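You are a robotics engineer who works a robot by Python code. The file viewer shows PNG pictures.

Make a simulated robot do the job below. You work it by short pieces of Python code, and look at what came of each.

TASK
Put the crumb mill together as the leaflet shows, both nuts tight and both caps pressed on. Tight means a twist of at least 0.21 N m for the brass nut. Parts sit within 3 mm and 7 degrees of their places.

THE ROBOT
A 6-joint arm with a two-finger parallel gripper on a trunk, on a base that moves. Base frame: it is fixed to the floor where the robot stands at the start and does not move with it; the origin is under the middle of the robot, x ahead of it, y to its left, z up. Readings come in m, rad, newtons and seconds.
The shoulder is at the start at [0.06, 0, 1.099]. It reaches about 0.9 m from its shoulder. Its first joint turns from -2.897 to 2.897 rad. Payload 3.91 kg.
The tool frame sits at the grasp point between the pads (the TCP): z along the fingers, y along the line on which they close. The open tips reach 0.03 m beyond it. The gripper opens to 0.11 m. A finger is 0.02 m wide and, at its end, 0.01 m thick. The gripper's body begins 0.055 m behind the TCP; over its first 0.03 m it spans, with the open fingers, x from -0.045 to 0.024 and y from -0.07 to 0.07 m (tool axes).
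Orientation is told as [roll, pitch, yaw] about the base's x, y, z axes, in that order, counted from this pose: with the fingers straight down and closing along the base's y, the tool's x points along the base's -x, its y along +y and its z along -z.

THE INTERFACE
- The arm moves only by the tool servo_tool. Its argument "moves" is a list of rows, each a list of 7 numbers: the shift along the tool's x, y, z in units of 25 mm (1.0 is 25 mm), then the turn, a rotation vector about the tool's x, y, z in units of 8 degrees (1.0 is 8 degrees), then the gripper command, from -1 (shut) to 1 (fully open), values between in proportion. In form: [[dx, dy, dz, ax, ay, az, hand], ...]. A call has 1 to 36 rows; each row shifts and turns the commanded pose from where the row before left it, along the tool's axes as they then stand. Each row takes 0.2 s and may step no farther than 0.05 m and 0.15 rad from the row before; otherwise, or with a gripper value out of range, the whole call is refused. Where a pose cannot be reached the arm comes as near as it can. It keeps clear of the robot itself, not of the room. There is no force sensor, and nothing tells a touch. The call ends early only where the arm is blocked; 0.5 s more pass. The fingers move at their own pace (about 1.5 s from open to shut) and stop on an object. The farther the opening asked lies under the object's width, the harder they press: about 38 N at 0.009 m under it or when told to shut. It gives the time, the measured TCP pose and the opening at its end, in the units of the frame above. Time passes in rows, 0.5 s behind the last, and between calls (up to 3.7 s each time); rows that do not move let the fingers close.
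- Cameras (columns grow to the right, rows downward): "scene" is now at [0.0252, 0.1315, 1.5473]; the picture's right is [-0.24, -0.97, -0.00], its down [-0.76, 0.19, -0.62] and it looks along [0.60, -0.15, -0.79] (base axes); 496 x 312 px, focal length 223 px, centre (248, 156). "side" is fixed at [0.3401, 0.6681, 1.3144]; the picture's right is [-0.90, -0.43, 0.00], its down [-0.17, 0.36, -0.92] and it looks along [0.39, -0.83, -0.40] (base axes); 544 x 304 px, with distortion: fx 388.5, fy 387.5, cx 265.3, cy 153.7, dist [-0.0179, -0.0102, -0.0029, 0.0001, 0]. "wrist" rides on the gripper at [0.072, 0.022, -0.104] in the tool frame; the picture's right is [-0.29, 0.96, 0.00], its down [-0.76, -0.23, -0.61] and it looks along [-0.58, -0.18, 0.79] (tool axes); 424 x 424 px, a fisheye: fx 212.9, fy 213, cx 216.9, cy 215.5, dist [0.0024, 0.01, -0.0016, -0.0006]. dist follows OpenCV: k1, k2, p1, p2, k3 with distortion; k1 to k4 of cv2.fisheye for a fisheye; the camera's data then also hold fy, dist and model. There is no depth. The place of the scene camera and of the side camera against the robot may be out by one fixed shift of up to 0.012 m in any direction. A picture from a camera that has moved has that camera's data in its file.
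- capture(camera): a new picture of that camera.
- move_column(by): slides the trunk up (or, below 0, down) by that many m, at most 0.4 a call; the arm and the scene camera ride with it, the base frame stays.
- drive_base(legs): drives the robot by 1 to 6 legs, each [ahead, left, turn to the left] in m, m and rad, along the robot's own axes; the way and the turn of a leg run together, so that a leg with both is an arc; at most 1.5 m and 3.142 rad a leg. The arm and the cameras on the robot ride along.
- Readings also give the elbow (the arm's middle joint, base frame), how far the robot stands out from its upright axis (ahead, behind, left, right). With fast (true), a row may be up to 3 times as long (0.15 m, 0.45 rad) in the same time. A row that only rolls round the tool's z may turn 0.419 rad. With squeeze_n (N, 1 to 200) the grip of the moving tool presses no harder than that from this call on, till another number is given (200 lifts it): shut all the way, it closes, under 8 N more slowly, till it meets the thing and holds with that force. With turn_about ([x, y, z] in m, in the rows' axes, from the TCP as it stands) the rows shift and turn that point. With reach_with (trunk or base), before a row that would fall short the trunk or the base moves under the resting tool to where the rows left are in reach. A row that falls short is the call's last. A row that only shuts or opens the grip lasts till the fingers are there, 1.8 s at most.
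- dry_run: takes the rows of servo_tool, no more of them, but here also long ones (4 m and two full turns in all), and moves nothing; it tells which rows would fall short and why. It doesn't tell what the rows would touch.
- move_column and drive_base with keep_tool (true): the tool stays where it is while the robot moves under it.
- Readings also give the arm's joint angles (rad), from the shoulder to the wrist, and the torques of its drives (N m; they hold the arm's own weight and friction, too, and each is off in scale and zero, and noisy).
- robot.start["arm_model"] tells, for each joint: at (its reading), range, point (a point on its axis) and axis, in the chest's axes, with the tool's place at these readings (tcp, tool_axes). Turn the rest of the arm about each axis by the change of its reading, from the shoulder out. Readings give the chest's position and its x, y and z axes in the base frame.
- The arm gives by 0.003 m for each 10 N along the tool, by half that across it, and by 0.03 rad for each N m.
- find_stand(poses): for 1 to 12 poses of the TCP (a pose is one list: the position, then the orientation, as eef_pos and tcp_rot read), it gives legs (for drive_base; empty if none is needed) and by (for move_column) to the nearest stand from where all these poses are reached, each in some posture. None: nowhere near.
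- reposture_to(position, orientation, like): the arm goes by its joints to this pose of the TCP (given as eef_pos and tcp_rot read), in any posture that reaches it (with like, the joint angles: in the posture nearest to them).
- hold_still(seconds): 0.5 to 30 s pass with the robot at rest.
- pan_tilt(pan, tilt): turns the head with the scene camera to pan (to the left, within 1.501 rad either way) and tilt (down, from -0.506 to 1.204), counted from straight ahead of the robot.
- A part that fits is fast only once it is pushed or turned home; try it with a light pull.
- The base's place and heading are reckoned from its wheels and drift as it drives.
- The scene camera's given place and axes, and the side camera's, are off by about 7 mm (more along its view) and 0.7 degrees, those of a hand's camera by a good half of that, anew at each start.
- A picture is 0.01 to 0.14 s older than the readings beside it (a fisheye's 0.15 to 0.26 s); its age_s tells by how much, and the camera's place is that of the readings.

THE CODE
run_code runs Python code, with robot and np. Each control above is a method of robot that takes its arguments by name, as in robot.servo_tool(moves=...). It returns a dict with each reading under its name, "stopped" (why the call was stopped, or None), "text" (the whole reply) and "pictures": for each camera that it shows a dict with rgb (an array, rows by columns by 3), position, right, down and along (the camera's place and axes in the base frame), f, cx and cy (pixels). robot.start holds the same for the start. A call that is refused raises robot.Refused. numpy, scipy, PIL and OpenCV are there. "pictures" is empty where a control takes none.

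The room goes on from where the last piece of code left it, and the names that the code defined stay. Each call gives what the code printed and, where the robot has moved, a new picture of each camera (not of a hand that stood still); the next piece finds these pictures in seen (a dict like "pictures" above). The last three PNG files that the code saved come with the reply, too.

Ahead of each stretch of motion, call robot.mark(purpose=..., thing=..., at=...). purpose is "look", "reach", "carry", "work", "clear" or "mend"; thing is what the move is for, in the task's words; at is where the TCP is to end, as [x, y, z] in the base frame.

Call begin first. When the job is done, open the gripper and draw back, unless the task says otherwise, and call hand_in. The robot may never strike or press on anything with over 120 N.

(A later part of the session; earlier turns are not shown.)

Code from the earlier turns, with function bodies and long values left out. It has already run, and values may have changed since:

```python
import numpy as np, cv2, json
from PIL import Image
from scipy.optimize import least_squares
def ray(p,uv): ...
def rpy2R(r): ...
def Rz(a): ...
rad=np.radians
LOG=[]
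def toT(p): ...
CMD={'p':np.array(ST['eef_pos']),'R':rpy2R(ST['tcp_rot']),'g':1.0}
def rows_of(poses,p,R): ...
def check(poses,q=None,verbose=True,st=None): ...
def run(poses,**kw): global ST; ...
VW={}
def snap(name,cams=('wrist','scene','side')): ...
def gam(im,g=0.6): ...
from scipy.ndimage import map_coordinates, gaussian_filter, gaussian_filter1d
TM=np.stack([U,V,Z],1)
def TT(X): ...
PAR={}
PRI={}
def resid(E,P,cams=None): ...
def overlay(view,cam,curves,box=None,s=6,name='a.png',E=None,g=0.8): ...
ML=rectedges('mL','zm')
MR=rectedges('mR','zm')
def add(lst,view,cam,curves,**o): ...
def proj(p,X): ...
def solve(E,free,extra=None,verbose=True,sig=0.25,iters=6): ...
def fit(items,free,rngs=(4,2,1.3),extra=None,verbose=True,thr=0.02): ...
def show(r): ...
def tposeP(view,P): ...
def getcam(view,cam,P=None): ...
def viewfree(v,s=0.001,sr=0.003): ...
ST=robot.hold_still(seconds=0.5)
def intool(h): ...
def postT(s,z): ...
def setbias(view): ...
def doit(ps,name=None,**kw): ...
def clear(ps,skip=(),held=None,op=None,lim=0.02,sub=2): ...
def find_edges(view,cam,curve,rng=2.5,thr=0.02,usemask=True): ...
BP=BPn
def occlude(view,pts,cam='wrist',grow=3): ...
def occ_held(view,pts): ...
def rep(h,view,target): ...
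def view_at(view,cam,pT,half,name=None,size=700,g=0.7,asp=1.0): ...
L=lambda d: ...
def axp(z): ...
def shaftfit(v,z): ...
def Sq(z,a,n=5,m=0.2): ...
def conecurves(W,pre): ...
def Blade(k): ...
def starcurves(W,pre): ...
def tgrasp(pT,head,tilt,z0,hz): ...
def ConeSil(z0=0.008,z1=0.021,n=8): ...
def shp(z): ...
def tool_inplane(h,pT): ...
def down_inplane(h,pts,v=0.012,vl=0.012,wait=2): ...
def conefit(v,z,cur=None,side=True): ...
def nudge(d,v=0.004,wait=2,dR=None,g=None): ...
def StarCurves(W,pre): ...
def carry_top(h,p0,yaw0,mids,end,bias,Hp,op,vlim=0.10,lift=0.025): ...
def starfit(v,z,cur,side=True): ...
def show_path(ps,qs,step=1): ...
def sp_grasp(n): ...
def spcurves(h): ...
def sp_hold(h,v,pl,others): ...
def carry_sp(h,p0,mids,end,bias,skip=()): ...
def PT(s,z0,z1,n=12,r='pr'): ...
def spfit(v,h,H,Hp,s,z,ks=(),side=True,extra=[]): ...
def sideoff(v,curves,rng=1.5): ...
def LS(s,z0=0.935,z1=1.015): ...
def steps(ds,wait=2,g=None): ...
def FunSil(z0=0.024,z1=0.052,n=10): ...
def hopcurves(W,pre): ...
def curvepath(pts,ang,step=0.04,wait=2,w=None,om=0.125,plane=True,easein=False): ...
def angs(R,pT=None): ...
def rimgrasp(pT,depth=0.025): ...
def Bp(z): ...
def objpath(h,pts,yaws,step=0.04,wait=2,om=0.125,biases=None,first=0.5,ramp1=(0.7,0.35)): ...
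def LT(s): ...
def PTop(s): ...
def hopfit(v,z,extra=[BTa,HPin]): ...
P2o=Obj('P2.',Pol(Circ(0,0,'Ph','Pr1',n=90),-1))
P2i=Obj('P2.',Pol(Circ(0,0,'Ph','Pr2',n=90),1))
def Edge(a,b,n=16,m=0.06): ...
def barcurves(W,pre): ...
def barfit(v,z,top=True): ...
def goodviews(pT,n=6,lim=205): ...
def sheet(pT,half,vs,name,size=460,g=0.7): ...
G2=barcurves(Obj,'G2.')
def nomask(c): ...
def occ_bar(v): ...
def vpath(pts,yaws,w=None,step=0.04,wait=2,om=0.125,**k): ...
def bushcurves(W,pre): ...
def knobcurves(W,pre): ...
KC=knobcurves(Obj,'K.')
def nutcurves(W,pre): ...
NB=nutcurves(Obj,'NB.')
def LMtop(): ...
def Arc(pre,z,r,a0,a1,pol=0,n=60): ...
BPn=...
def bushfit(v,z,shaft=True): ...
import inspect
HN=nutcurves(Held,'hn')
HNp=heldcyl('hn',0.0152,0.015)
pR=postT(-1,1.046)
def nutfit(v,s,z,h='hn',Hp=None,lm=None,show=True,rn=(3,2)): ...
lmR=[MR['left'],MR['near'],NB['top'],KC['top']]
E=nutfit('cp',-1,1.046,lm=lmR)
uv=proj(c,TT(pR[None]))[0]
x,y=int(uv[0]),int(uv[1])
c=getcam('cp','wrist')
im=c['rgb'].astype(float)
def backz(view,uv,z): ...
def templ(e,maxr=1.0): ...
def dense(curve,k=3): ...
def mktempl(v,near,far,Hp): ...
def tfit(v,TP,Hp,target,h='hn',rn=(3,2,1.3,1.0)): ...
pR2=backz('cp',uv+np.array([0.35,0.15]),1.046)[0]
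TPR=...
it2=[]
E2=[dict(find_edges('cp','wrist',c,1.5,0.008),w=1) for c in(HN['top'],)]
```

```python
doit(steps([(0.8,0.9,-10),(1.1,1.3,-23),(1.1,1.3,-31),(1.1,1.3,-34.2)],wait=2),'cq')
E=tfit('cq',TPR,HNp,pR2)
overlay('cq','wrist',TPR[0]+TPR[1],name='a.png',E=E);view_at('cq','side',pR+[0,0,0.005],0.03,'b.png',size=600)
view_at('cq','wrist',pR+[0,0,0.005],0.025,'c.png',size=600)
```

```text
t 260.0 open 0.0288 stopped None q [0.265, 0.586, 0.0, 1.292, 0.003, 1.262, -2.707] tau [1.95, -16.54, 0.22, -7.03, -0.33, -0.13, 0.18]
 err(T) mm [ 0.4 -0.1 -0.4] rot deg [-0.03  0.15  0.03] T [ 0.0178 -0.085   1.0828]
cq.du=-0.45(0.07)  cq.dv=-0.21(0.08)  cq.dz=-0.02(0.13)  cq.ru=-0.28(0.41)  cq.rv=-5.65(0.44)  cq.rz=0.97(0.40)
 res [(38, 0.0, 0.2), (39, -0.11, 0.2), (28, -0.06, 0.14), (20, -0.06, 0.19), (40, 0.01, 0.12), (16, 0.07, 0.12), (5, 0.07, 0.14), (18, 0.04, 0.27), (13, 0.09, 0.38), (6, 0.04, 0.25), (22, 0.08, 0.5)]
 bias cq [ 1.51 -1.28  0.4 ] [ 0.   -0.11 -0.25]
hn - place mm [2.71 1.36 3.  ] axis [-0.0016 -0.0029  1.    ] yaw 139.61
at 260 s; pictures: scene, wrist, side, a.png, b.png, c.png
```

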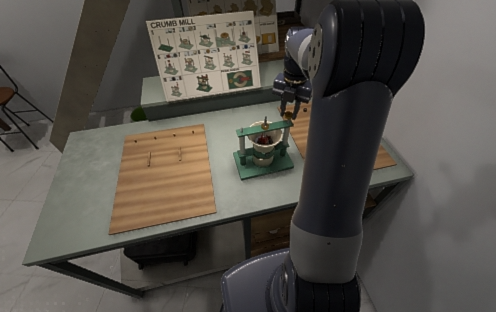

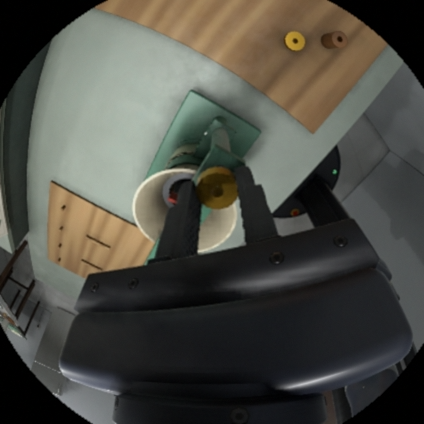

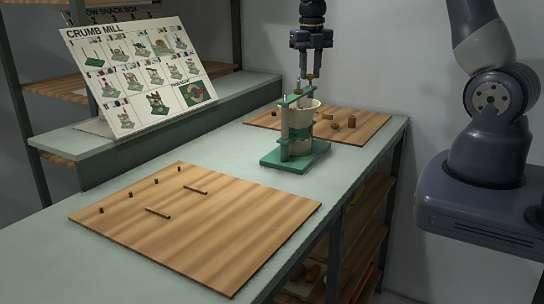

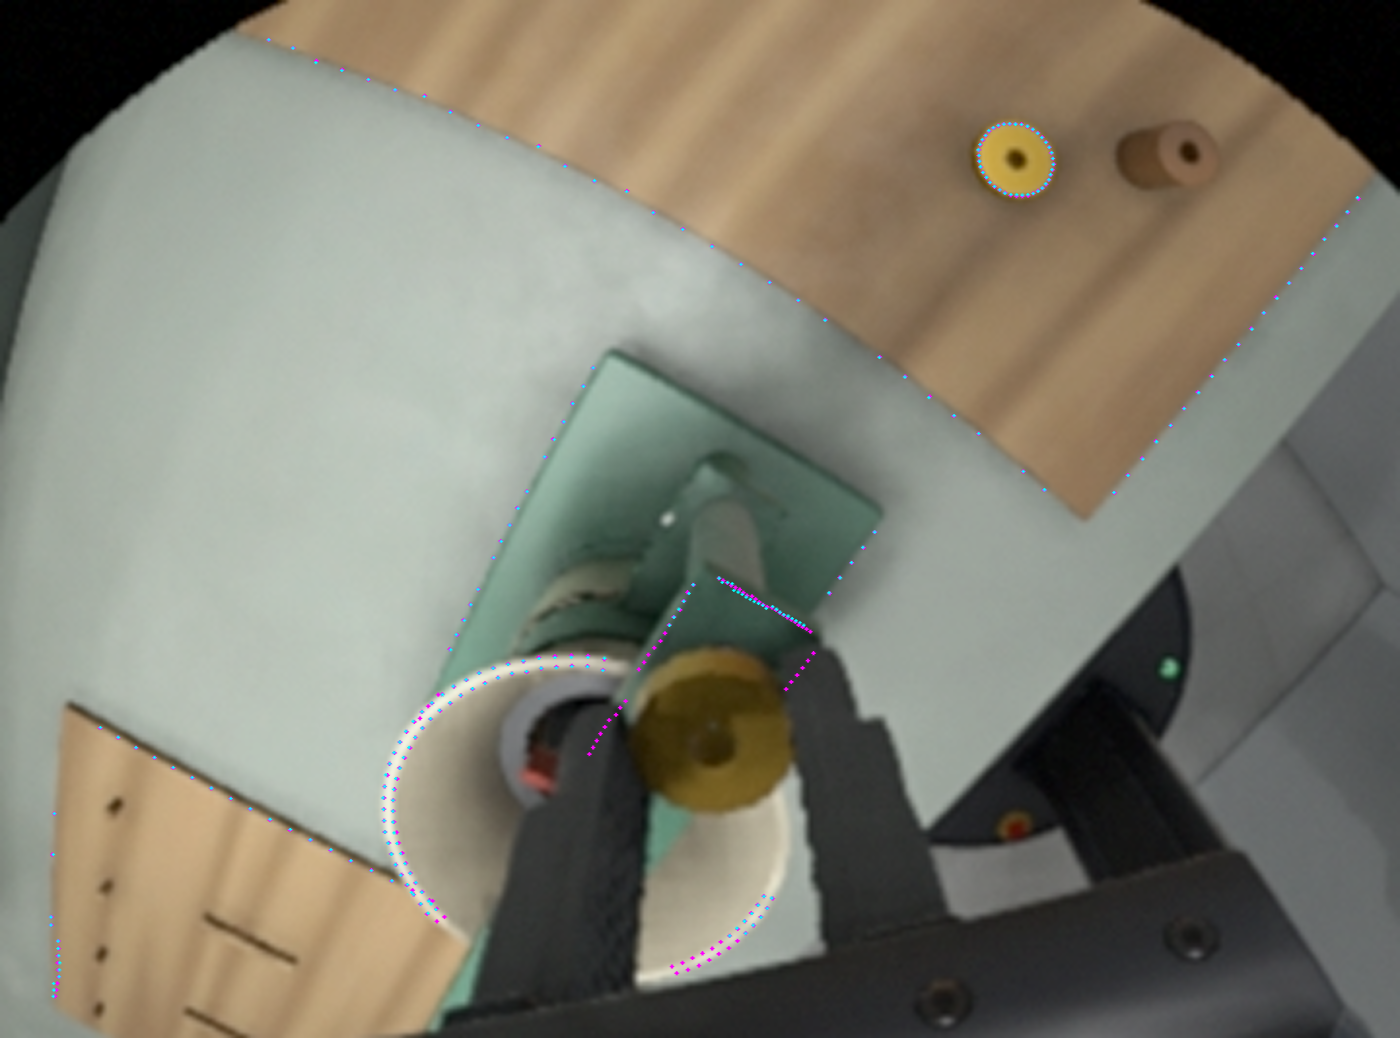

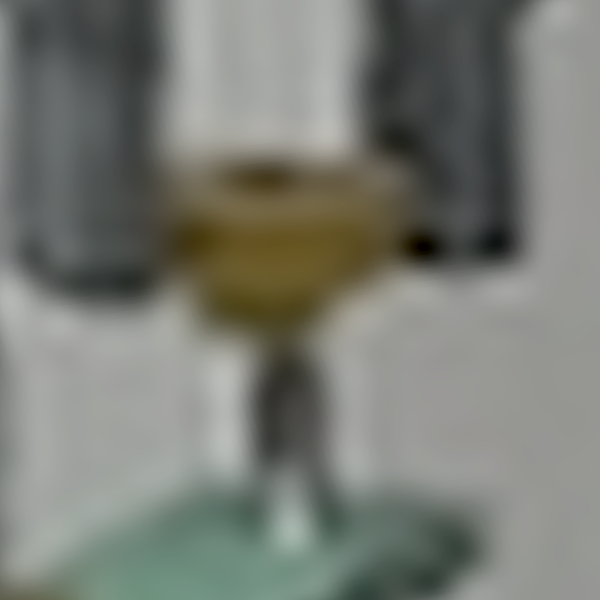

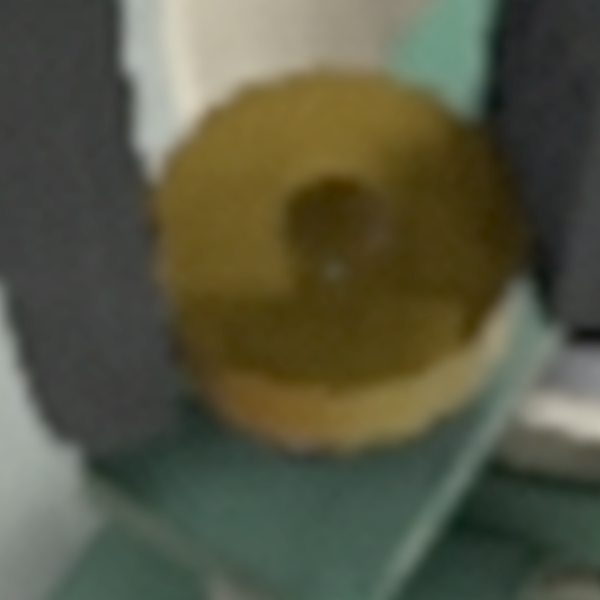

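```python
prev=None
for v in ['bo','bp','bq','bu','bv','bw','bx','ca','cb','cc','cd','ce','cf','cg','ch','ci','cj','ck','cl','cm','cn','co','cp','cq']:
    p,R=tposeP(v,PAR);c=toT(VW[v]['cmd']['p']);rd=toT(VW[v]['st']['eef_pos'])
    s='%s cmd %s vis-cmd %s read-cmd %s'%(v,(c*1000).round(1),((p-c)*1000).round(1),((rd-c)*1000).round(1))
    if prev is not None and np.linalg.norm(c-prev[0])<0.06: s+=' dcmd %s dact %s'%(((c-prev[0])*1000).round(1),((p-prev[1])*1000).round(1))
    print(s,np.round(VW[v]['st']['joint torques'],1)[[0,1,3]]);prev=(c,p)
```

```text
bo cmd [   3.2  -81.3 1116. ] vis-cmd [ 0.6 -1.9 -0.7] read-cmd [-0.7 -0.4 -1.1] [ 1.6 -8.9 -6.8]
bp cmd [   2.6  -81.3 1107. ] vis-cmd [-0.7 -0.8  5.8] read-cmd [-1.3 -0.2  5.6] dcmd [-0.6  0.  -9. ] dact [-1.9  1.1 -2.5] [ 2.6 -2.7 -0.8]
bq cmd [   2.5  -82.1 1109. ] vis-cmd [ 0.8 -1.3 -3.8] read-cmd [ 0.1 -1.5 -1. ] dcmd [-0.1 -0.9  2. ] dact [ 1.4 -1.4 -7.5] [ 1.9 -9.3 -6.4]
bu cmd [ -46.    -0.1 1028.3] vis-cmd [ 1.1 -0.7  0.3] read-cmd [-0.2 -1.6 -0.6] [  2.4 -10.1  -6.5]
bv cmd [ -46.6   -1.1 1022.8] vis-cmd [ 0.7 -1.7  0.9] read-cmd [-0.9 -2.4  0.3] dcmd [-0.6 -0.9 -5.5] dact [-1. -2. -5.] [ 1.9 -9.8 -6. ]
bw cmd [ -46.6   -1.1 1015.3] vis-cmd [ 0.7 -1.6  0.1] read-cmd [-1.6 -2.3 -0.2] dcmd [ 0.   0.  -7.5] dact [-0.1  0.2 -8.3] [  2.  -10.6  -5.8]
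bx cmd [ -46.6   -1.1 1007.3] vis-cmd [ 0.  -1.4  1.1] read-cmd [-1.1 -1.8  0.2] dcmd [ 0.  0. -8.] dact [-0.6  0.2 -6.9] [ 2.1 -9.8 -5.1]
ca cmd [  14.1   -5.9 1078.7] vis-cmd [-0.1 -2.7  0.8] read-cmd [-1.2 -2.6  0.3] [  2.4 -16.   -6.9]
cb cmd [  14.4   -5.3 1069.7] vis-cmd [-0.1 -2.7  1.1] read-cmd [-1.1 -2.2 -0.4] dcmd [ 0.2  0.6 -9. ] dact [ 0.2  0.6 -8.7] [  1.9 -15.4  -7.4]
cc cmd [  14.4   -5.3 1049.4] vis-cmd [ 0.1 -2.6  0.8] read-cmd [-1.  -2.3  0.2] dcmd [  0.    0.  -20.3] dact [  0.3   0.1 -20.6] [  1.7 -15.5  -6.6]
cd cmd [ -92.  -287.2  927.4] vis-cmd [-0.8 -3.1  2.2] read-cmd [-0.9 -1.   0.8] [  1.8 -17.8  -5.5]
ce cmd [ -92.8 -285.9  886.1] vis-cmd [ 0.8 -1.5  2. ] read-cmd [-0.5 -2.6  1.7] dcmd [ -0.8   1.3 -41.3] dact [  0.8   2.9 -41.5] [  2.  -18.6  -4.8]
cf cmd [  15.9   -3.1 1107.5] vis-cmd [ 0.  -0.4  1.1] read-cmd [-0.7 -0.3  0.1] [  2.1 -15.2  -7. ]
cg cmd [  15.9   -4.2 1104.5] vis-cmd [-0.  -2.2  0.4] read-cmd [-0.2 -1.2 -0.9] dcmd [-0. -1. -3.] dact [-0.  -2.8 -3.6] [  2.  -15.3  -7.1]
ch cmd [  15.9   -3.9 1098.5] vis-cmd [-0.4 -2.   0.3] read-cmd [-1.5 -1.4 -0.5] dcmd [ 0.   0.2 -6. ] dact [-0.4  0.5 -6.1] [  2.  -15.1  -7.2]
ci cmd [  16.7   -3.9 1072. ] vis-cmd [-0.  -1.7  0.3] read-cmd [-0.3 -1.4 -1.2] dcmd [  0.8   0.  -26.5] dact [  1.1   0.3 -26.5] [  1.9 -15.9  -6.9]
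cj cmd [  17.3   -4.4 1063.5] vis-cmd [-0.6 -2.1  4. ] read-cmd [-0.6 -1.2  3.1] dcmd [ 0.6 -0.4 -8.5] dact [ 0.1 -0.9 -4.8] [  1.6 -12.6  -5.3]
ck cmd [  18.2   -4.2 1065.5] vis-cmd [-0.7 -2.   1.2] read-cmd [-0.1 -1.5 -1. ] dcmd [0.9 0.2 2. ] dact [ 0.8  0.3 -0.8] [  2.6 -15.4  -7.4]
cl cmd [  18.2   -4.2 1058.7] vis-cmd [-0.5 -1.7  1.5] read-cmd [ 0.2 -1.7 -0.2] dcmd [ 0.   0.  -6.8] dact [ 0.1  0.4 -6.5] [  0.9 -14.7  -7.2]
cm cmd [  20.6 -208.   909.4] vis-cmd [ 1.6 -2.9 -0.8] read-cmd [ 0.2 -2.  -1.1] [  1.7 -20.5  -5.2]
cn cmd [  18.  -206.   883.2] vis-cmd [ 1.5 -3.  -0.9] read-cmd [ 1.1 -2.8 -0.7] dcmd [ -2.6   1.9 -26.2] dact [ -2.7   1.8 -26.2] [  2.  -20.7  -5.4]
co cmd [  18.  -206.   883.2] vis-cmd [ 1.4 -3.  -0.3] read-cmd [ 0.8 -2.6 -0.4] dcmd [0. 0. 0.] dact [-0.1  0.   0.6] [  2.4 -20.8  -5.4]
cp cmd [  16.3  -86.2 1117.4] vis-cmd [-1.5 -2.7 -0.4] read-cmd [-1.3 -1.  -0.8] [  1.6 -15.4  -7.8]
cq cmd [  17.4  -84.9 1083.2] vis-cmd [ 1.5 -1.3  0.4] read-cmd [ 0.4 -0.1 -0.4] dcmd [  1.1   1.3 -34.2] dact [  4.1   2.8 -33.4] [  2.  -16.5  -7. ]
at 260 s; pictures: none, as the robot has not moved
```

```python
doit(steps([(-1.1,-0.3,-0.6),(-2.1,-0.5,-1.3)],wait=1),'cr')
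E=tfit('cr',TPR,HNp,pR2)
view_at('cr','side',pR+[0,0,0.005],0.03,'b.png',size=600)
```

```text
t 260.7 open 0.0288 stopped None q [0.267, 0.583, 0.0, 1.302, 0.003, 1.253, -2.709] tau [2.02, -16.78, 0.26, -7.16, -0.32, -0.16, 0.17]
 err(T) mm [ 0.9 -1.2 -1.1] rot deg [-0.03  0.15  0.03] T [ 0.0162 -0.0865  1.0808]
cr.du=0.27(0.06)  cr.dv=0.35(0.08)  cr.dz=1.06(0.13)  cr.ru=-0.85(0.40)  cr.rv=-5.75(0.43)  cr.rz=-1.97(0.39)
 res [(39, -0.04, 0.19), (39, -0.1, 0.22), (28, -0.1, 0.18), (20, 0.01, 0.2), (40, -0.02, 0.14), (16, -0.01, 0.21), (5, -0.02, 0.11), (16, 0.03, 0.08), (12, -0.02, 0.29), (7, 0.09, 0.22), (23, 0.18, 0.5)]
 bias cr [ 2.1  -1.34  1.22] [ 0.03 -0.16 -0.24]
hn - place mm [1.23 0.82 2.52] axis [-0.0025 -0.0035  1.    ] yaw 139.62
at 261 s; pictures: scene, wrist, side, b.png
```

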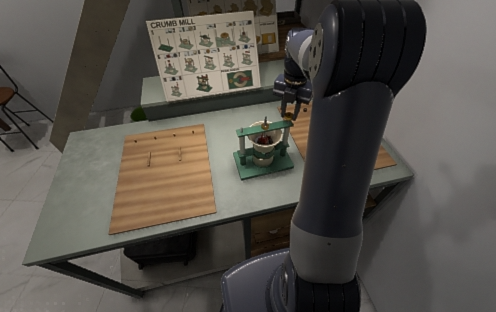

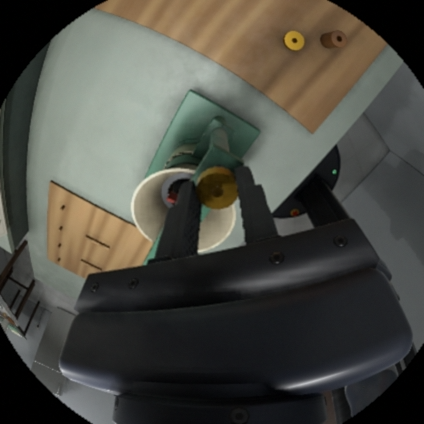

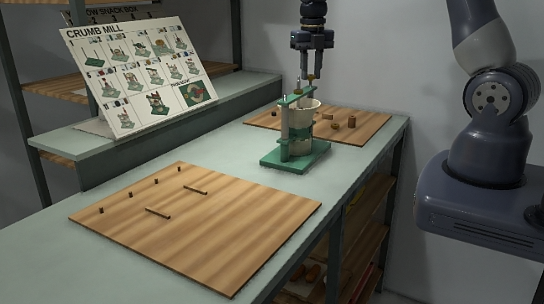

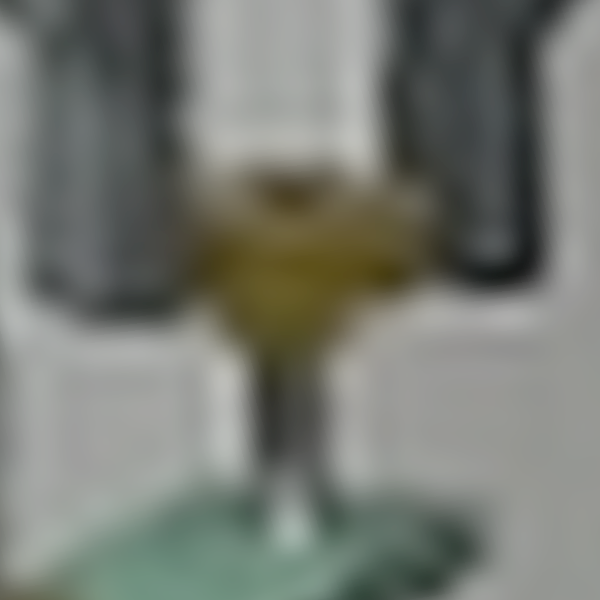

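```python
print(VW['cr']['wrist'].get('age_s'),VW['cq']['wrist'].get('age_s'))
snap('cs');print(VW['cs']['wrist'].get('age_s'))
E=tfit('cs',TPR,HNp,pR2)
view_at('cs','side',pR+[0,0,0.005],0.03,'b.png',size=600)
print(np.abs(VW['cs']['wrist']['rgb'].astype(int)-VW['cr']['wrist']['rgb']).mean(),np.abs(seen['wrist']['rgb'].astype(int)-VW['cr']['wrist']['rgb']).mean())
```

```text
0.204 0.206
0.204
cs.du=0.26(0.06)  cs.dv=0.32(0.08)  cs.dz=1.01(0.13)  cs.ru=-0.65(0.39)  cs.rv=-5.90(0.43)  cs.rz=-2.39(0.38)
 res [(39, -0.11, 0.2), (39, -0.11, 0.19), (28, -0.07, 0.17), (20, 0.0, 0.22), (40, -0.02, 0.12), (16, 0.02, 0.2), (5, -0.1, 0.14), (16, 0.04, 0.09), (12, -0.02, 0.18), (7, 0.08, 0.24), (23, 0.12, 0.51)]
 bias cs [ 2.09 -1.38  1.17] [ 0.04 -0.17 -0.26]
hn - place mm [1.22 0.8  2.47] axis [-0.0026 -0.0037  1.    ] yaw 139.6
1.3564936365254538 3.6969840245639016
at 261 s; pictures: b.png
```

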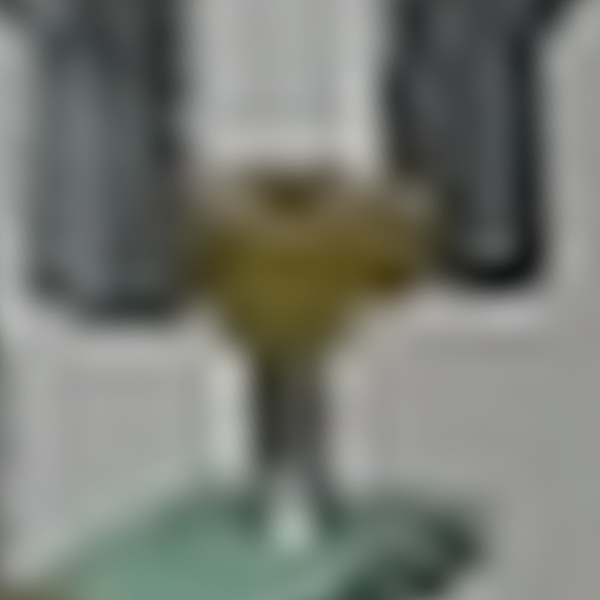

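```python
def sideshift(v0,v1,pT,box=(-16,-45,16,4),cam='side'):
    c=getcam(v0,cam);u=proj(c,TT(np.array(pT)[None]))[0].round().astype(int)
    A=gaussian_filter(VW[v0][cam]['rgb'].astype(float).mean(-1),0.8);B=gaussian_filter(VW[v1][cam]['rgb'].astype(float).mean(-1),0.8)
    yy,xx=np.mgrid[u[1]+box[1]:u[1]+box[3],u[0]+box[0]:u[0]+box[2]].astype(float)
    a=map_coordinates(A,[yy,xx],order=3)
    f=lambda p:(map_coordinates(B,[yy+p[1],xx+p[0]],order=3)*p[2]+p[3]-a).ravel()
    r=least_squares(f,[0.3,0.3,1,0],loss='soft_l1',f_scale=3);d=np.linalg.norm(c['T']-pT)/388*1000
    return (r.x[:2]).round(2),(r.x[:2]*d).round(2)
from scipy.ndimage import gaussian_filter
from scipy.optimize import least_squares
def predshift(v0,v1):
    c=getcam(v0,'side');a=proj(c,TT(tposeP(v0,PAR)[0][None]))[0];b=proj(c,TT(tposeP(v1,PAR)[0][None]))[0];return (b-a).round(2)
for a,b in(('cq','cr'),('cq','cs'),('cr','cs')):
    print(a,b,sideshift(a,b,pR+[0,0,0.005]),sideshift(a,b,pR+[0,0,0.005],box=(-16,-18,16,-1)),predshift(a,b))
VW['_s']=dict(wrist=seen['wrist'],side=seen['side'],scene=seen['scene'],st=VW['cs']['st'],cmd=VW['cs']['cmd'])
print(seen['wrist']['position'],VW['cs']['wrist']['position'],VW['cr']['wrist']['position'])
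E=tfit('_s',TPR,HNp,pR2);E=tfit('cs',TPR,HNp,pR2)
```

```text
cq cr (array([0.86, 0.64]), array([2.49, 1.87])) (array([0.86, 0.58]), array([2.51, 1.67])) [0.57 0.19]
cq cs (array([0.86, 0.65]), array([2.49, 1.88])) (array([0.86, 0.58]), array([2.5 , 1.69])) [0.58 0.2 ]
cr cs (array([0., 0.]), array([0.  , 0.01])) (array([-0.,  0.]), array([-0.  ,  0.01])) [0.01 0.02]
[ 0.7302 -0.4427  1.1855] [ 0.7302 -0.4427  1.1855] [ 0.7302 -0.4427  1.1855]
_s.du=0.30(0.06)  _s.dv=0.28(0.08)  _s.dz=1.04(0.13)  _s.ru=-0.62(0.40)  _s.rv=-5.51(0.44)  _s.rz=-1.96(0.38)
 res [(39, -0.05, 0.2), (39, -0.11, 0.19), (28, -0.08, 0.16), (19, 0.01, 0.23), (40, -0.02, 0.13), (16, 0.03, 0.2), (5, 0.02, 0.16), (16, 0.02, 0.09), (13, -0.03, 0.21), (7, 0.05, 0.23), (23, 0.09, 0.62)]
 bias _s [ 2.14 -1.41  1.2 ] [ 0.04 -0.15 -0.24]
hn - place mm [1.26 0.76 2.5 ] axis [-0.0022 -0.0037  1.    ] yaw 139.62
cs.du=0.19(0.07)  cs.dv=0.33(0.07)  cs.dz=1.00(0.13)  cs.ru=-0.69(0.39)  cs.rv=-6.14(0.44)  cs.rz=-2.45(0.37)
 res [(39, -0.07, 0.2), (40, -0.09, 0.19), (28, -0.06, 0.17), (20, 0.0, 0.22), (40, -0.02, 0.11), (16, 0.02, 0.2), (5, -0.09, 0.14), (16, 0.04, 0.09), (12, -0.01, 0.18), (7, 0.09, 0.54), (23, 0.09, 0.5)]
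 bias cs [ 2.03 -1.37  1.15] [ 0.04 -0.18 -0.26]
hn - place mm [1.17 0.8  2.45] axis [-0.0029 -0.0036  1.    ] yaw 139.59
at 261 s; pictures: none, as the robot has not moved
```

```python
def still(name,s=0.5):
    global ST
    r=robot.hold_still(seconds=s);ST=r;show(r);print(' read T',toT(r['eef_pos']).round(4));return snap(name)
still('ct')
E=tfit('ct',TPR,HNp,pR2)
print(sideshift('cs','ct',pR+[0,0,0.005]),predshift('cs','ct'),sideshift('cq','ct',pR+[0,0,0.005]),predshift('cq','ct'))
```

```text
t 261.2 open 0.0288 stopped None q [0.267, 0.583, 0.0, 1.302, 0.003, 1.255, -2.709] tau [1.84, -15.95, 0.32, -7.43, -0.34, -0.21, 0.24]
 read T [ 0.0163 -0.0865  1.081 ]
ct.du=-0.56(0.06)  ct.dv=0.26(0.08)  ct.dz=-0.01(0.14)  ct.ru=-1.83(0.41)  ct.rv=-4.95(0.43)  ct.rz=-1.62(0.39)
 res [(39, -0.06, 0.24), (39, -0.11, 0.24), (28, -0.09, 0.15), (20, -0.06, 0.18), (40, -0.01, 0.12), (16, 0.05, 0.16), (5, 0.07, 0.18), (17, 0.08, 0.21), (13, -0.03, 0.32), (7, 0.06, 0.23), (19, 0.17, 0.56)]
 bias ct [ 1.38 -1.42  0.35] [-0.03 -0.11 -0.23]
hn - place mm [0.48 0.7  1.65] axis [-0.0016 -0.0024  1.    ] yaw 139.63
(array([-0.01, -0.06]), array([-0.02, -0.18])) [0.21 0.31] (array([0.85, 0.58]), array([2.47, 1.68])) [0.81 0.52]
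at 261 s; pictures: scene, wrist, side
```

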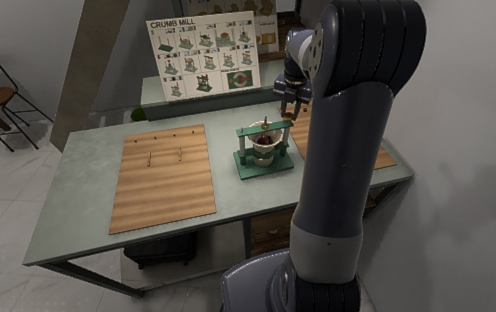

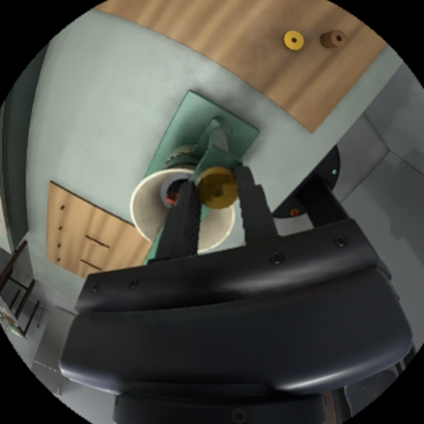

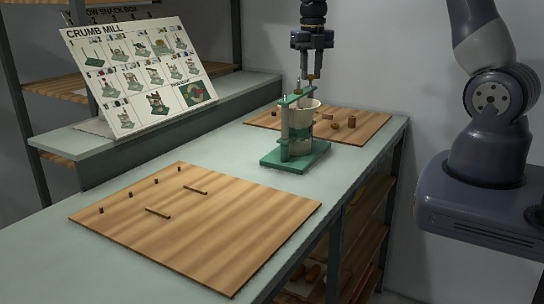

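```python
doit(steps([(-0.45,-0.6,-0.4),(-0.45,-0.6,-2.0),(-0.45,-0.6,-4.0)],wait=2),'cu')
E=tfit('cu',TPR,HNp,pR2)
print(sideshift('ct','cu',pR+[0,0,0.005]),predshift('ct','cu'))
view_at('cu','side',pR+[0,0,0.005],0.03,'b.png',size=600)
view_at('cu','wrist',pR+[0,0,0.005],0.025,'c.png',size=600)
```

```text
t 262.3 open 0.0288 stopped None q [0.271, 0.586, 0.0, 1.311, 0.007, 1.243, -2.714] tau [3.23, -15.39, 0.28, -6.62, -0.75, -0.01, 0.2]
 err(T) mm [-0.3 -1.1  0.7] rot deg [0.14 0.15 0.03] T [ 0.0145 -0.0871  1.0786]
cu.du=-0.63(0.06)  cu.dv=-0.57(0.07)  cu.dz=1.17(0.13)  cu.ru=1.80(0.38)  cu.rv=-3.33(0.44)  cu.rz=-0.20(0.39)
 res [(38, -0.07, 0.2), (39, -0.15, 0.2), (26, -0.02, 0.12), (20, 0.03, 0.19), (40, 0.01, 0.13), (16, 0.09, 0.18), (5, -0.03, 0.19), (17, 0.03, 0.27), (12, 0.01, 0.27), (6, 0.09, 0.26), (17, -0.04, 0.33)]
 bias cu [ 1.12 -2.38  1.05] [ 0.19 -0.13 -0.22]
hn - place mm [-0.22 -0.73 -1.65] axis [-0.002  -0.0062  1.    ] yaw 139.64
(array([0.32, 1.27]), array([0.94, 3.68])) [0.42 1.11]
at 262 s; pictures: scene, wrist, side, b.png, c.png
```

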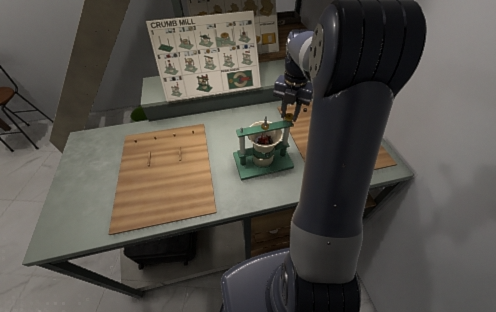

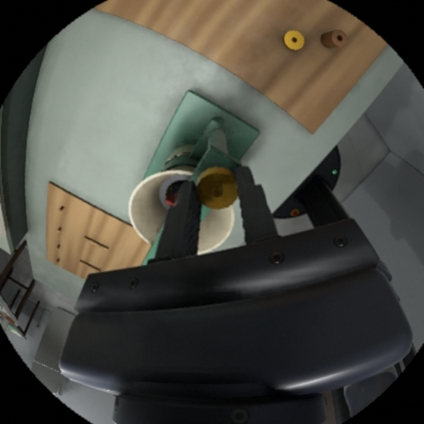

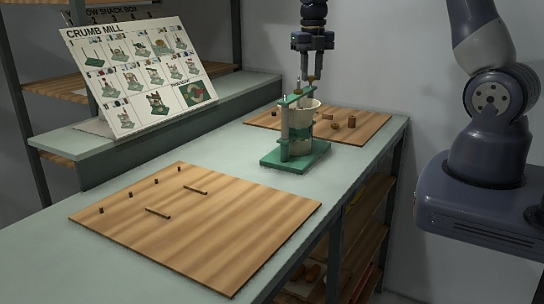

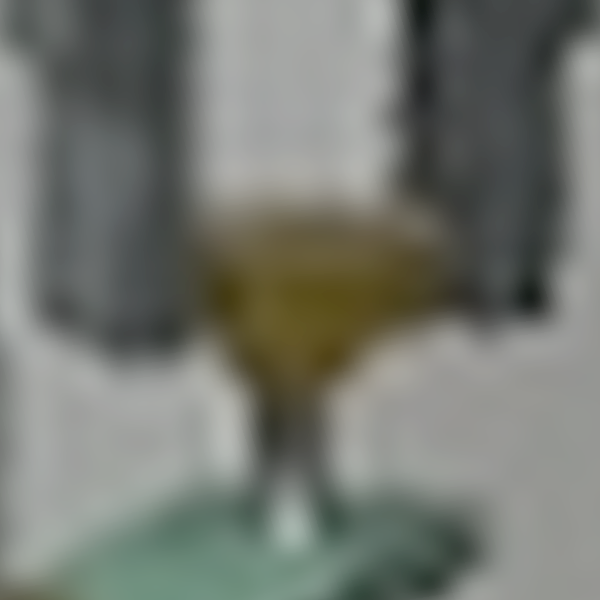

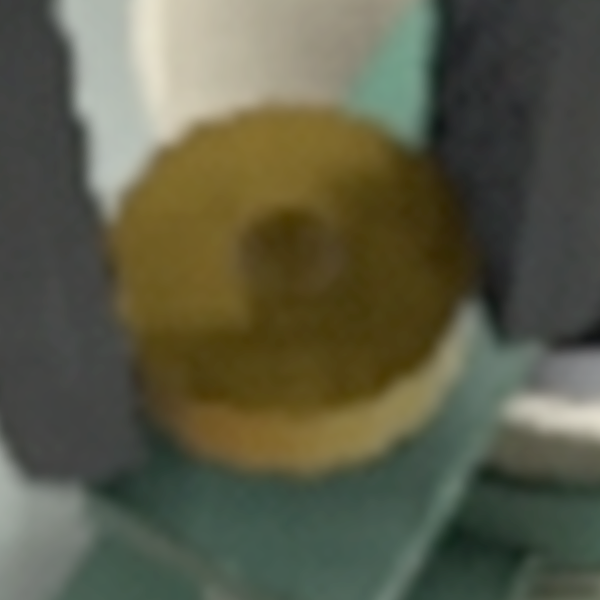

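```python
doit(steps([(0.15,0.35,-0.3),(0.15,0.35,-1.8),(0.15,0.35,-3.0)],wait=2),'cv')
E=tfit('cv',TPR,HNp,pR2)
print(sideshift('cu','cv',pR+[0,0,0.005]),predshift('cu','cv'))
view_at('cv','side',pR+[0,0,0.005],0.03,'b.png',size=600)
view_at('cv','wrist',pR+[0,0,0.005],0.025,'c.png',size=600)
```

```text
t 263.4 open 0.0288 stopped None q [0.269, 0.588, 0.0, 1.314, 0.003, 1.237, -2.71] tau [2.12, -15.92, 0.1, -7.29, -0.34, -0.15, 0.2]
 err(T) mm [ 0.6 -1.8 -0.4] rot deg [0.06 0.23 0.03] T [ 0.0156 -0.0874  1.0745]
cv.du=0.35(0.06)  cv.dv=0.10(0.07)  cv.dz=0.90(0.14)  cv.ru=-0.35(0.40)  cv.rv=-5.21(0.44)  cv.rz=-0.19(0.40)
 res [(37, -0.08, 0.33), (37, -0.09, 0.29), (27, -0.15, 0.15), (20, -0.06, 0.21), (40, -0.03, 0.11), (16, 0.02, 0.15), (5, 0.03, 0.2), (18, 0.15, 0.26), (12, -0.02, 0.25), (6, 0.09, 0.26), (14, 0.05, 0.54)]
 bias cv [ 0.66 -1.21  1.21] [-0.08 -0.12 -0.24]
hn - place mm [-0.53  0.63 -4.49] axis [-0.0018 -0.0015  1.    ] yaw 139.61
(array([-0.06,  1.  ]), array([-0.16,  2.89])) [-0.17  1.12]
at 263 s; pictures: scene, wrist, side, b.png, c.png
```

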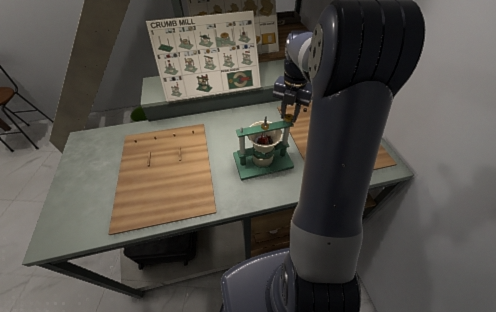

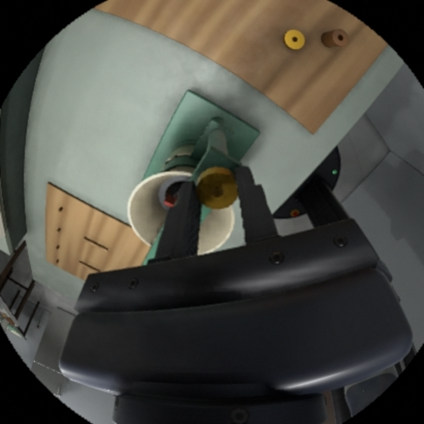

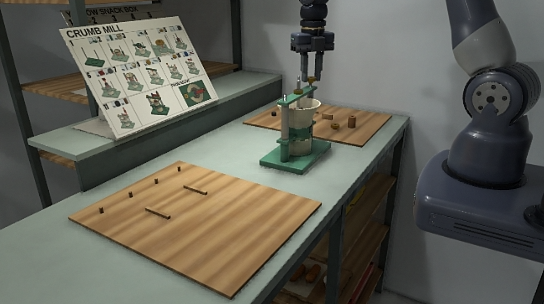

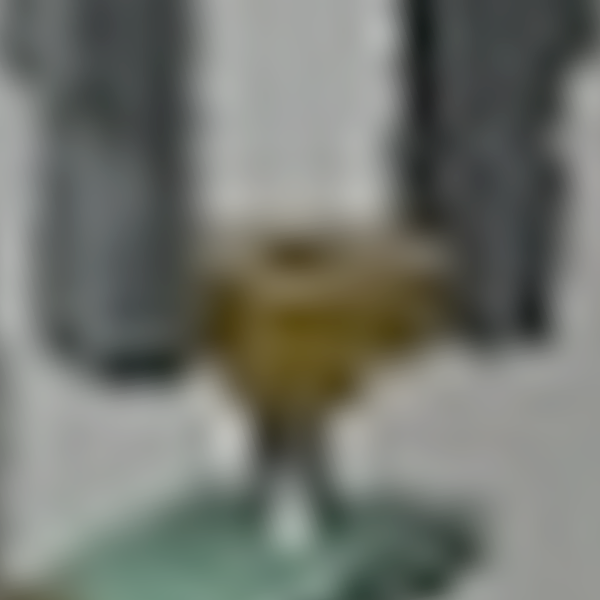

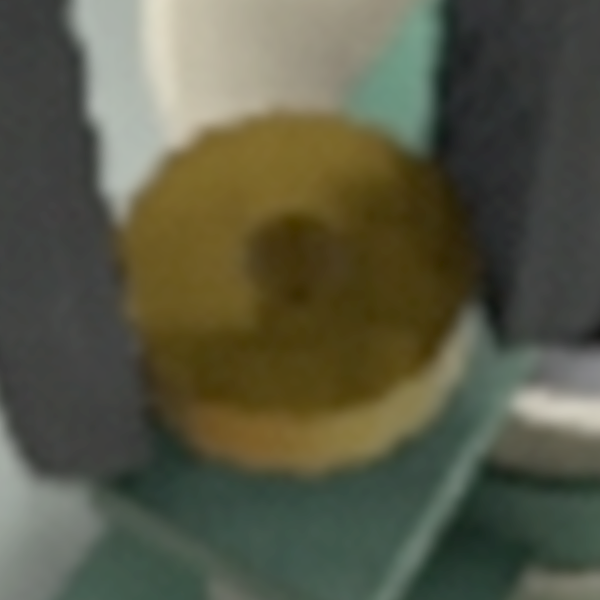

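```python
def runq(poses,**kw):
    global ST
    r=robot.servo_tool(moves=rows_of(poses,CMD['p'],CMD['R']),**kw)
    ST=r;CMD.update(p=poses[-1][0],R=poses[-1][1],g=poses[-1][2])
    LOG.append(dict(r={k:v for k,v in r.items() if k!='pictures'},cmd=dict(CMD)))
    if r['stopped']: print('STOPPED',r['stopped']);print(r['text']);CMD.update(p=np.array(r['eef_pos']),R=rpy2R(r['tcp_rot']))
    return r
def fz(r,base):
    t=np.array(r['joint torques'])-base;return (t[1]/0.47*0.6+t[3]/0.24*0.4)
def guard(n,dz,base,lim=3.0,d=(0,0)):
    for i in range(n):
        r=runq(steps([(d[0]/n,d[1]/n,-dz)],wait=0));F=fz(r,base)
        print(i,r['time'],'cmd z %.4f read %.4f'%(toT(CMD['p'])[2],toT(r['eef_pos'])[2]),'F %.1f'%F,r['joint torques'])
        if F>lim or r['stopped']: return True
    return False
base=np.array([2.0,-16.1,0.2,-7.2,-0.34,-0.16,0.2])
guard(9,1.4,base,d=(0.2,0))
run([(CMD['p'],CMD['R'],CMD['g'])]*2);print(fz(ST,base));snap('cw')
E=tfit('cw',TPR,HNp,pR2)
view_at('cw','side',pR+[0,0,0.0],0.03,'b.png',size=600)
view_at('cw','wrist',pR+[0,0,0.0],0.025,'c.png',size=600)
```

```text
0 264.1 cmd z 1.0735 read 1.0734 F 0.1 [1.35, -16.59, 0.03, -6.74, -0.45, -0.22, 0.28]
1 264.6 cmd z 1.0721 read 1.0723 F 0.5 [1.79, -16.16, 0.13, -6.87, -0.35, -0.22, 0.2]
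2 265.1 cmd z 1.0707 read 1.0703 F 0.4 [1.85, -15.89, 0.2, -7.1, -0.36, -0.21, 0.23]
3 265.8 cmd z 1.0693 read 1.0696 F 2.3 [3.25, -15.42, 0.23, -6.37, -0.68, -0.17, 0.18]
4 266.3 cmd z 1.0679 read 1.0685 F 2.4 [3.54, -15.44, 0.33, -6.24, -0.99, -0.08, 0.22]
5 266.8 cmd z 1.0665 read 1.0684 F 6.4 [3.21, -13.47, 0.26, -5.36, -0.85, -0.18, 0.24]
t 267.3 open 0.0288 stopped None q [0.269, 0.599, 0.0, 1.323, 0.005, 1.216, -2.712] tau [3.06, -14.0, 0.26, -5.45, -0.94, -0.07, 0.26]
 err(T) mm [ 0.4 -0.5  1.9] rot deg [0.05 0.07 0.03] T [ 0.0156 -0.0861  1.0684]
5.597517730496456
cw.du=-0.11(0.07)  cw.dv=-0.75(0.08)  cw.dz=1.77(0.13)  cw.ru=0.82(0.40)  cw.rv=-4.44(0.46)  cw.rz=-0.58(0.39)
 res [(35, -0.1, 0.23), (33, -0.17, 0.18), (27, -0.02, 0.16), (19, 0.05, 0.19), (40, 0.0, 0.16), (16, 0.1, 0.14), (5, -0.13, 0.16), (17, 0.01, 0.33), (13, 0.01, 0.27), (3, 0.13, 0.19), (6, 0.04, 0.58)]
 bias cw [ 1.21 -1.75  2.04] [ 0.12 -0.19 -0.22]
hn - place mm [  0.2    0.21 -12.06] axis [-0.0031 -0.005   1.    ] yaw 139.64
at 267 s; pictures: scene, wrist, side, b.png, c.png
```

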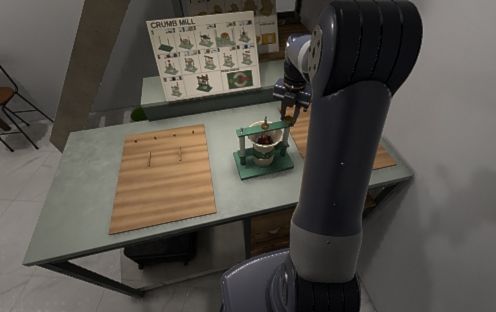

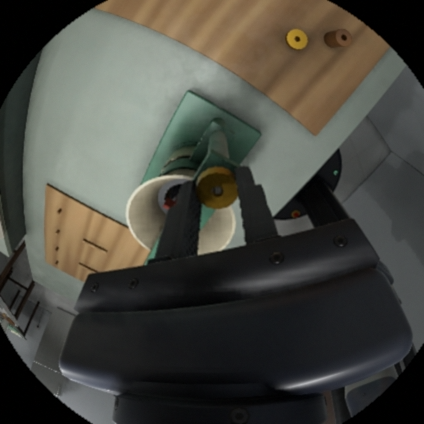

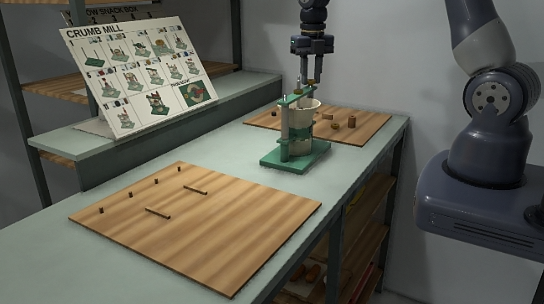

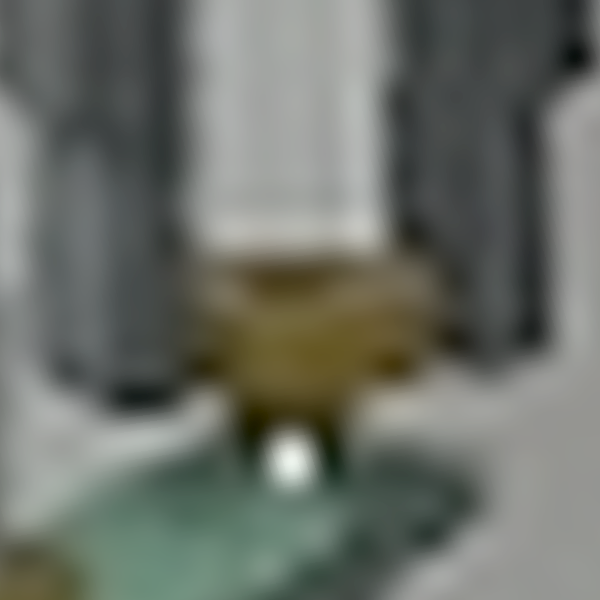

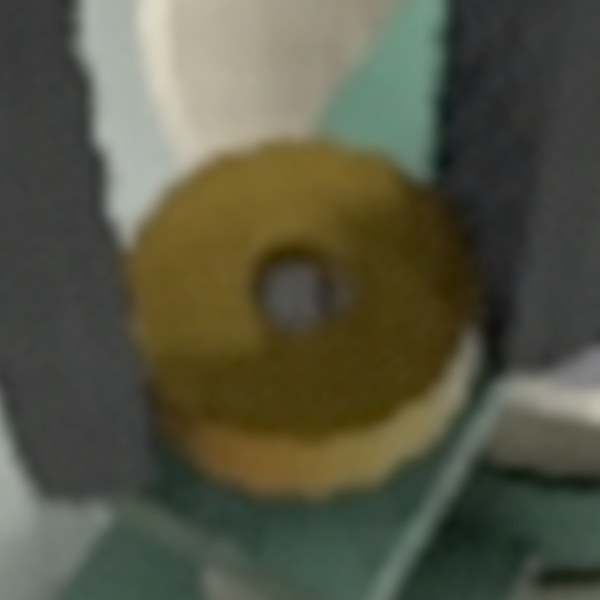

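```python
def turnrows(dg,d=(0,0,0),om=0.14,wait=2,g=None):
    "clockwise (seen from above) by dg about the tool's z, shifting by d (mm, T frame)"
    n=int(np.ceil(abs(rad(dg))/om));out=[]
    for i in range(1,n+1):
        out.append((CMD['p']+TM@(np.array(d,float)/1000*i/n),CMD['R']@Rz(rad(dg)*i/n),CMD['g'] if g is None else g))
    return out+[out[-1]]*wait
def nfit(v,s,Hp=None,h='hn',tgt=None):
    Hp=HNp if Hp is None else Hp
    far=[P2o,P2i,MR['left'],MR['near'],ML['right'],BP['far'],BP['near'],BP['right' if s<0 else 'left']]
    near=[dense(G2[k],2) for k in('sidemt','endmt' if s<0 else 'endpt','sidept')]
    return tfit(v,(near,far),Hp,postT(s,1.029) if tgt is None else tgt,h=h)
robot.mark(purpose='work',thing='brass nut',at=[float(x) for x in TT(postT(-1,1.029+0.0346))])
ps=turnrows(90,(0,0.3,-0.3));qs=check(ps);clear(ps,op=0.029,skip=('postR',),lim=0.02)
doit(ps,'cx');print('F',fz(ST,base))
E=nfit('cx',-1)
Image.fromarray(cv2.resize(gam(VW['cx']['wrist']['rgb'],0.7),None,fx=2.5,fy=2.5,interpolation=cv2.INTER_CUBIC)).save('a.png')
view_at('cx','wrist',pR+[0,0,0.0],0.025,'c.png',size=600)
```

```text
rows 14 worst ik err 0.0000 q end [ 0.27  0.6   0.    1.33  0.01  1.21 -1.14] min [ 0.27  0.6   0.    1.33  0.01  1.21 -2.58] max [ 0.27  0.6   0.    1.33  0.01  1.21 -1.14] max dq 0.13
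 clear mm: {'fing-topbar': (9.7, 11), 'fing-lspR': (17.6, 11)}
t 270.2 open 0.0272 stopped None q [0.269, 0.6, 0.0, 1.325, 0.0, 1.216, -1.145] tau [1.53, -14.84, 0.06, -6.0, -0.24, 0.01, 0.25]
 err(T) mm [-0.7 -2.3  1.1] rot deg [-0.11  0.23  0.31] T [ 0.0144 -0.0876  1.0673]
F 3.608510638297875
cx.du=0.33(0.11)  cx.dv=-0.54(0.14)  cx.dz=1.25(0.16)  cx.ru=1.78(0.60)  cx.rv=-0.19(0.94)  cx.rz=0.43(0.90)
 res [(44, 0.04, 0.17), (40, -0.05, 0.22), (29, -0.1, 0.55), (2, -0.17, 0.09), (12, 0.05, 0.28), (3, -0.11, 0.12), (14, 0.03, 0.23)]
 bias cx [-0.09 -3.75  1.84] [-0.11  0.26  0.24]
hn - place mm [-1.33 -1.79  4.44] axis [ 0.0001 -0.0058  1.    ] yaw 50.1
at 270 s; pictures: scene, wrist, side, a.png, c.png
```

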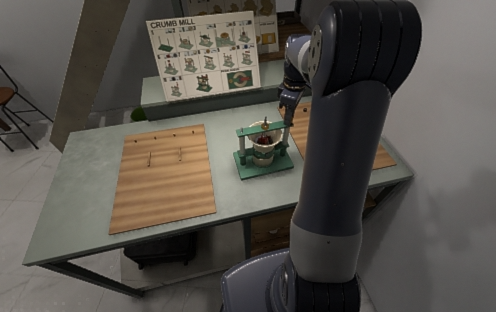

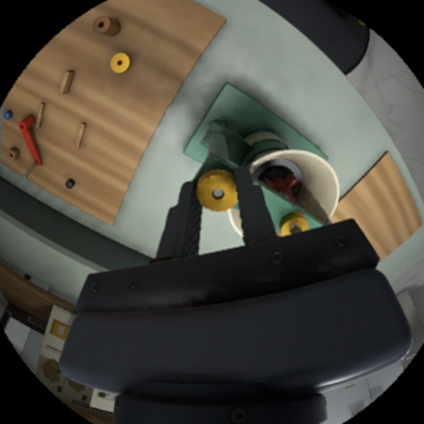

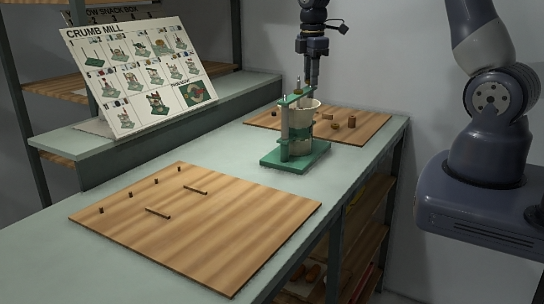

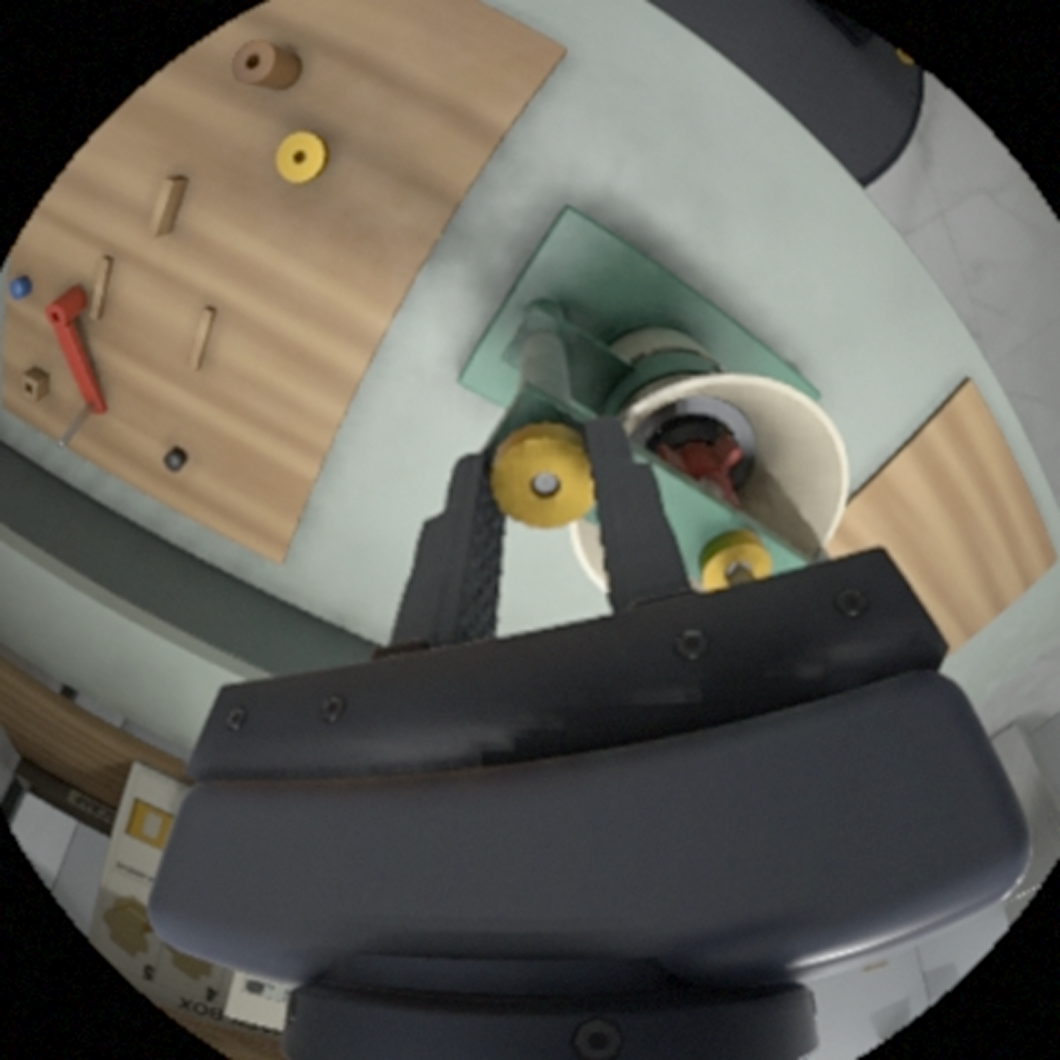

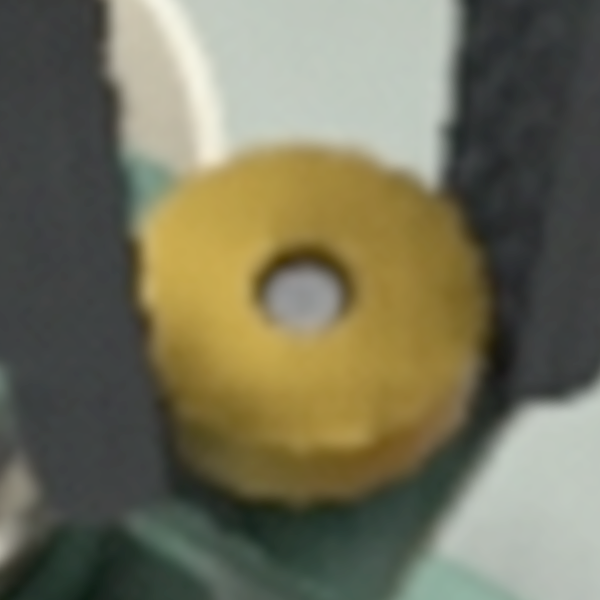

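```python
def heldres(v,h='hn',C=None,rng=2.0):
    C=C or [nomask(HN['top']),nomask(HN['hole'])]
    sv={k:PAR[k] for k in PAR if k.startswith(h+'.')};pv={k:PRI[k] for k in sv}
    for k in('x','y'): PRI[h+'.'+k]=(sv[h+'.'+k],0.002)
    PRI[h+'.z']=(sv[h+'.z'],0.0005)
    it=[];add(it,v,'wrist',C,thr=0.01);E2=fit(it,list(sv),rngs=(rng,1.3),verbose=False)
    print(v,'in tool',(intool(h)[0]*1000).round(2),'tilt',np.round([PAR[h+'.rx']*1000,PAR[h+'.ry']*1000],1),[(len(r),round(float(np.std(r)),2)) for r in resid(E2,PAR)])
    out=dict((k,PAR[k]) for k in sv);PAR.update(sv);PRI.update(pv);return out,E2
for v in('co','cp','ct','cw','cx'): o,E2=heldres(v)
overlay('cx','wrist',[HN['top'],HN['hole'],PTop(-1)],name='a.png',g=0.7)
overlay('cx','wrist',[P2o,P2i,MR['left'],MR['near'],MR['far'],ML['right'],ML['near'],NB['top'],KC['top']]+L(BP)+L(G2),name='b.png',g=0.7,E=E)
```

```text
co in tool [-0.32 -0.13 34.65] tilt [-0.6  0.4] [(20, 0.22), (20, 0.19)]
cp in tool [-0.05 -0.09 34.22] tilt [-0.1 -2.1] [(20, 0.15), (18, 0.32)]
ct in tool [-0.11 -0.11 34.35] tilt [ 0.1 -1.7] [(21, 0.18), (20, 0.43)]
cw in tool [ 0.    0.02 34.45] tilt [ 0.4 -0.7] [(21, 0.2), (18, 0.62)]
cx in tool [ 0.21 -0.1  34.56] tilt [ 0.8 -0.4] [(9, 0.61), (16, 0.8)]
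at 270 s; pictures: a.png, b.png
```

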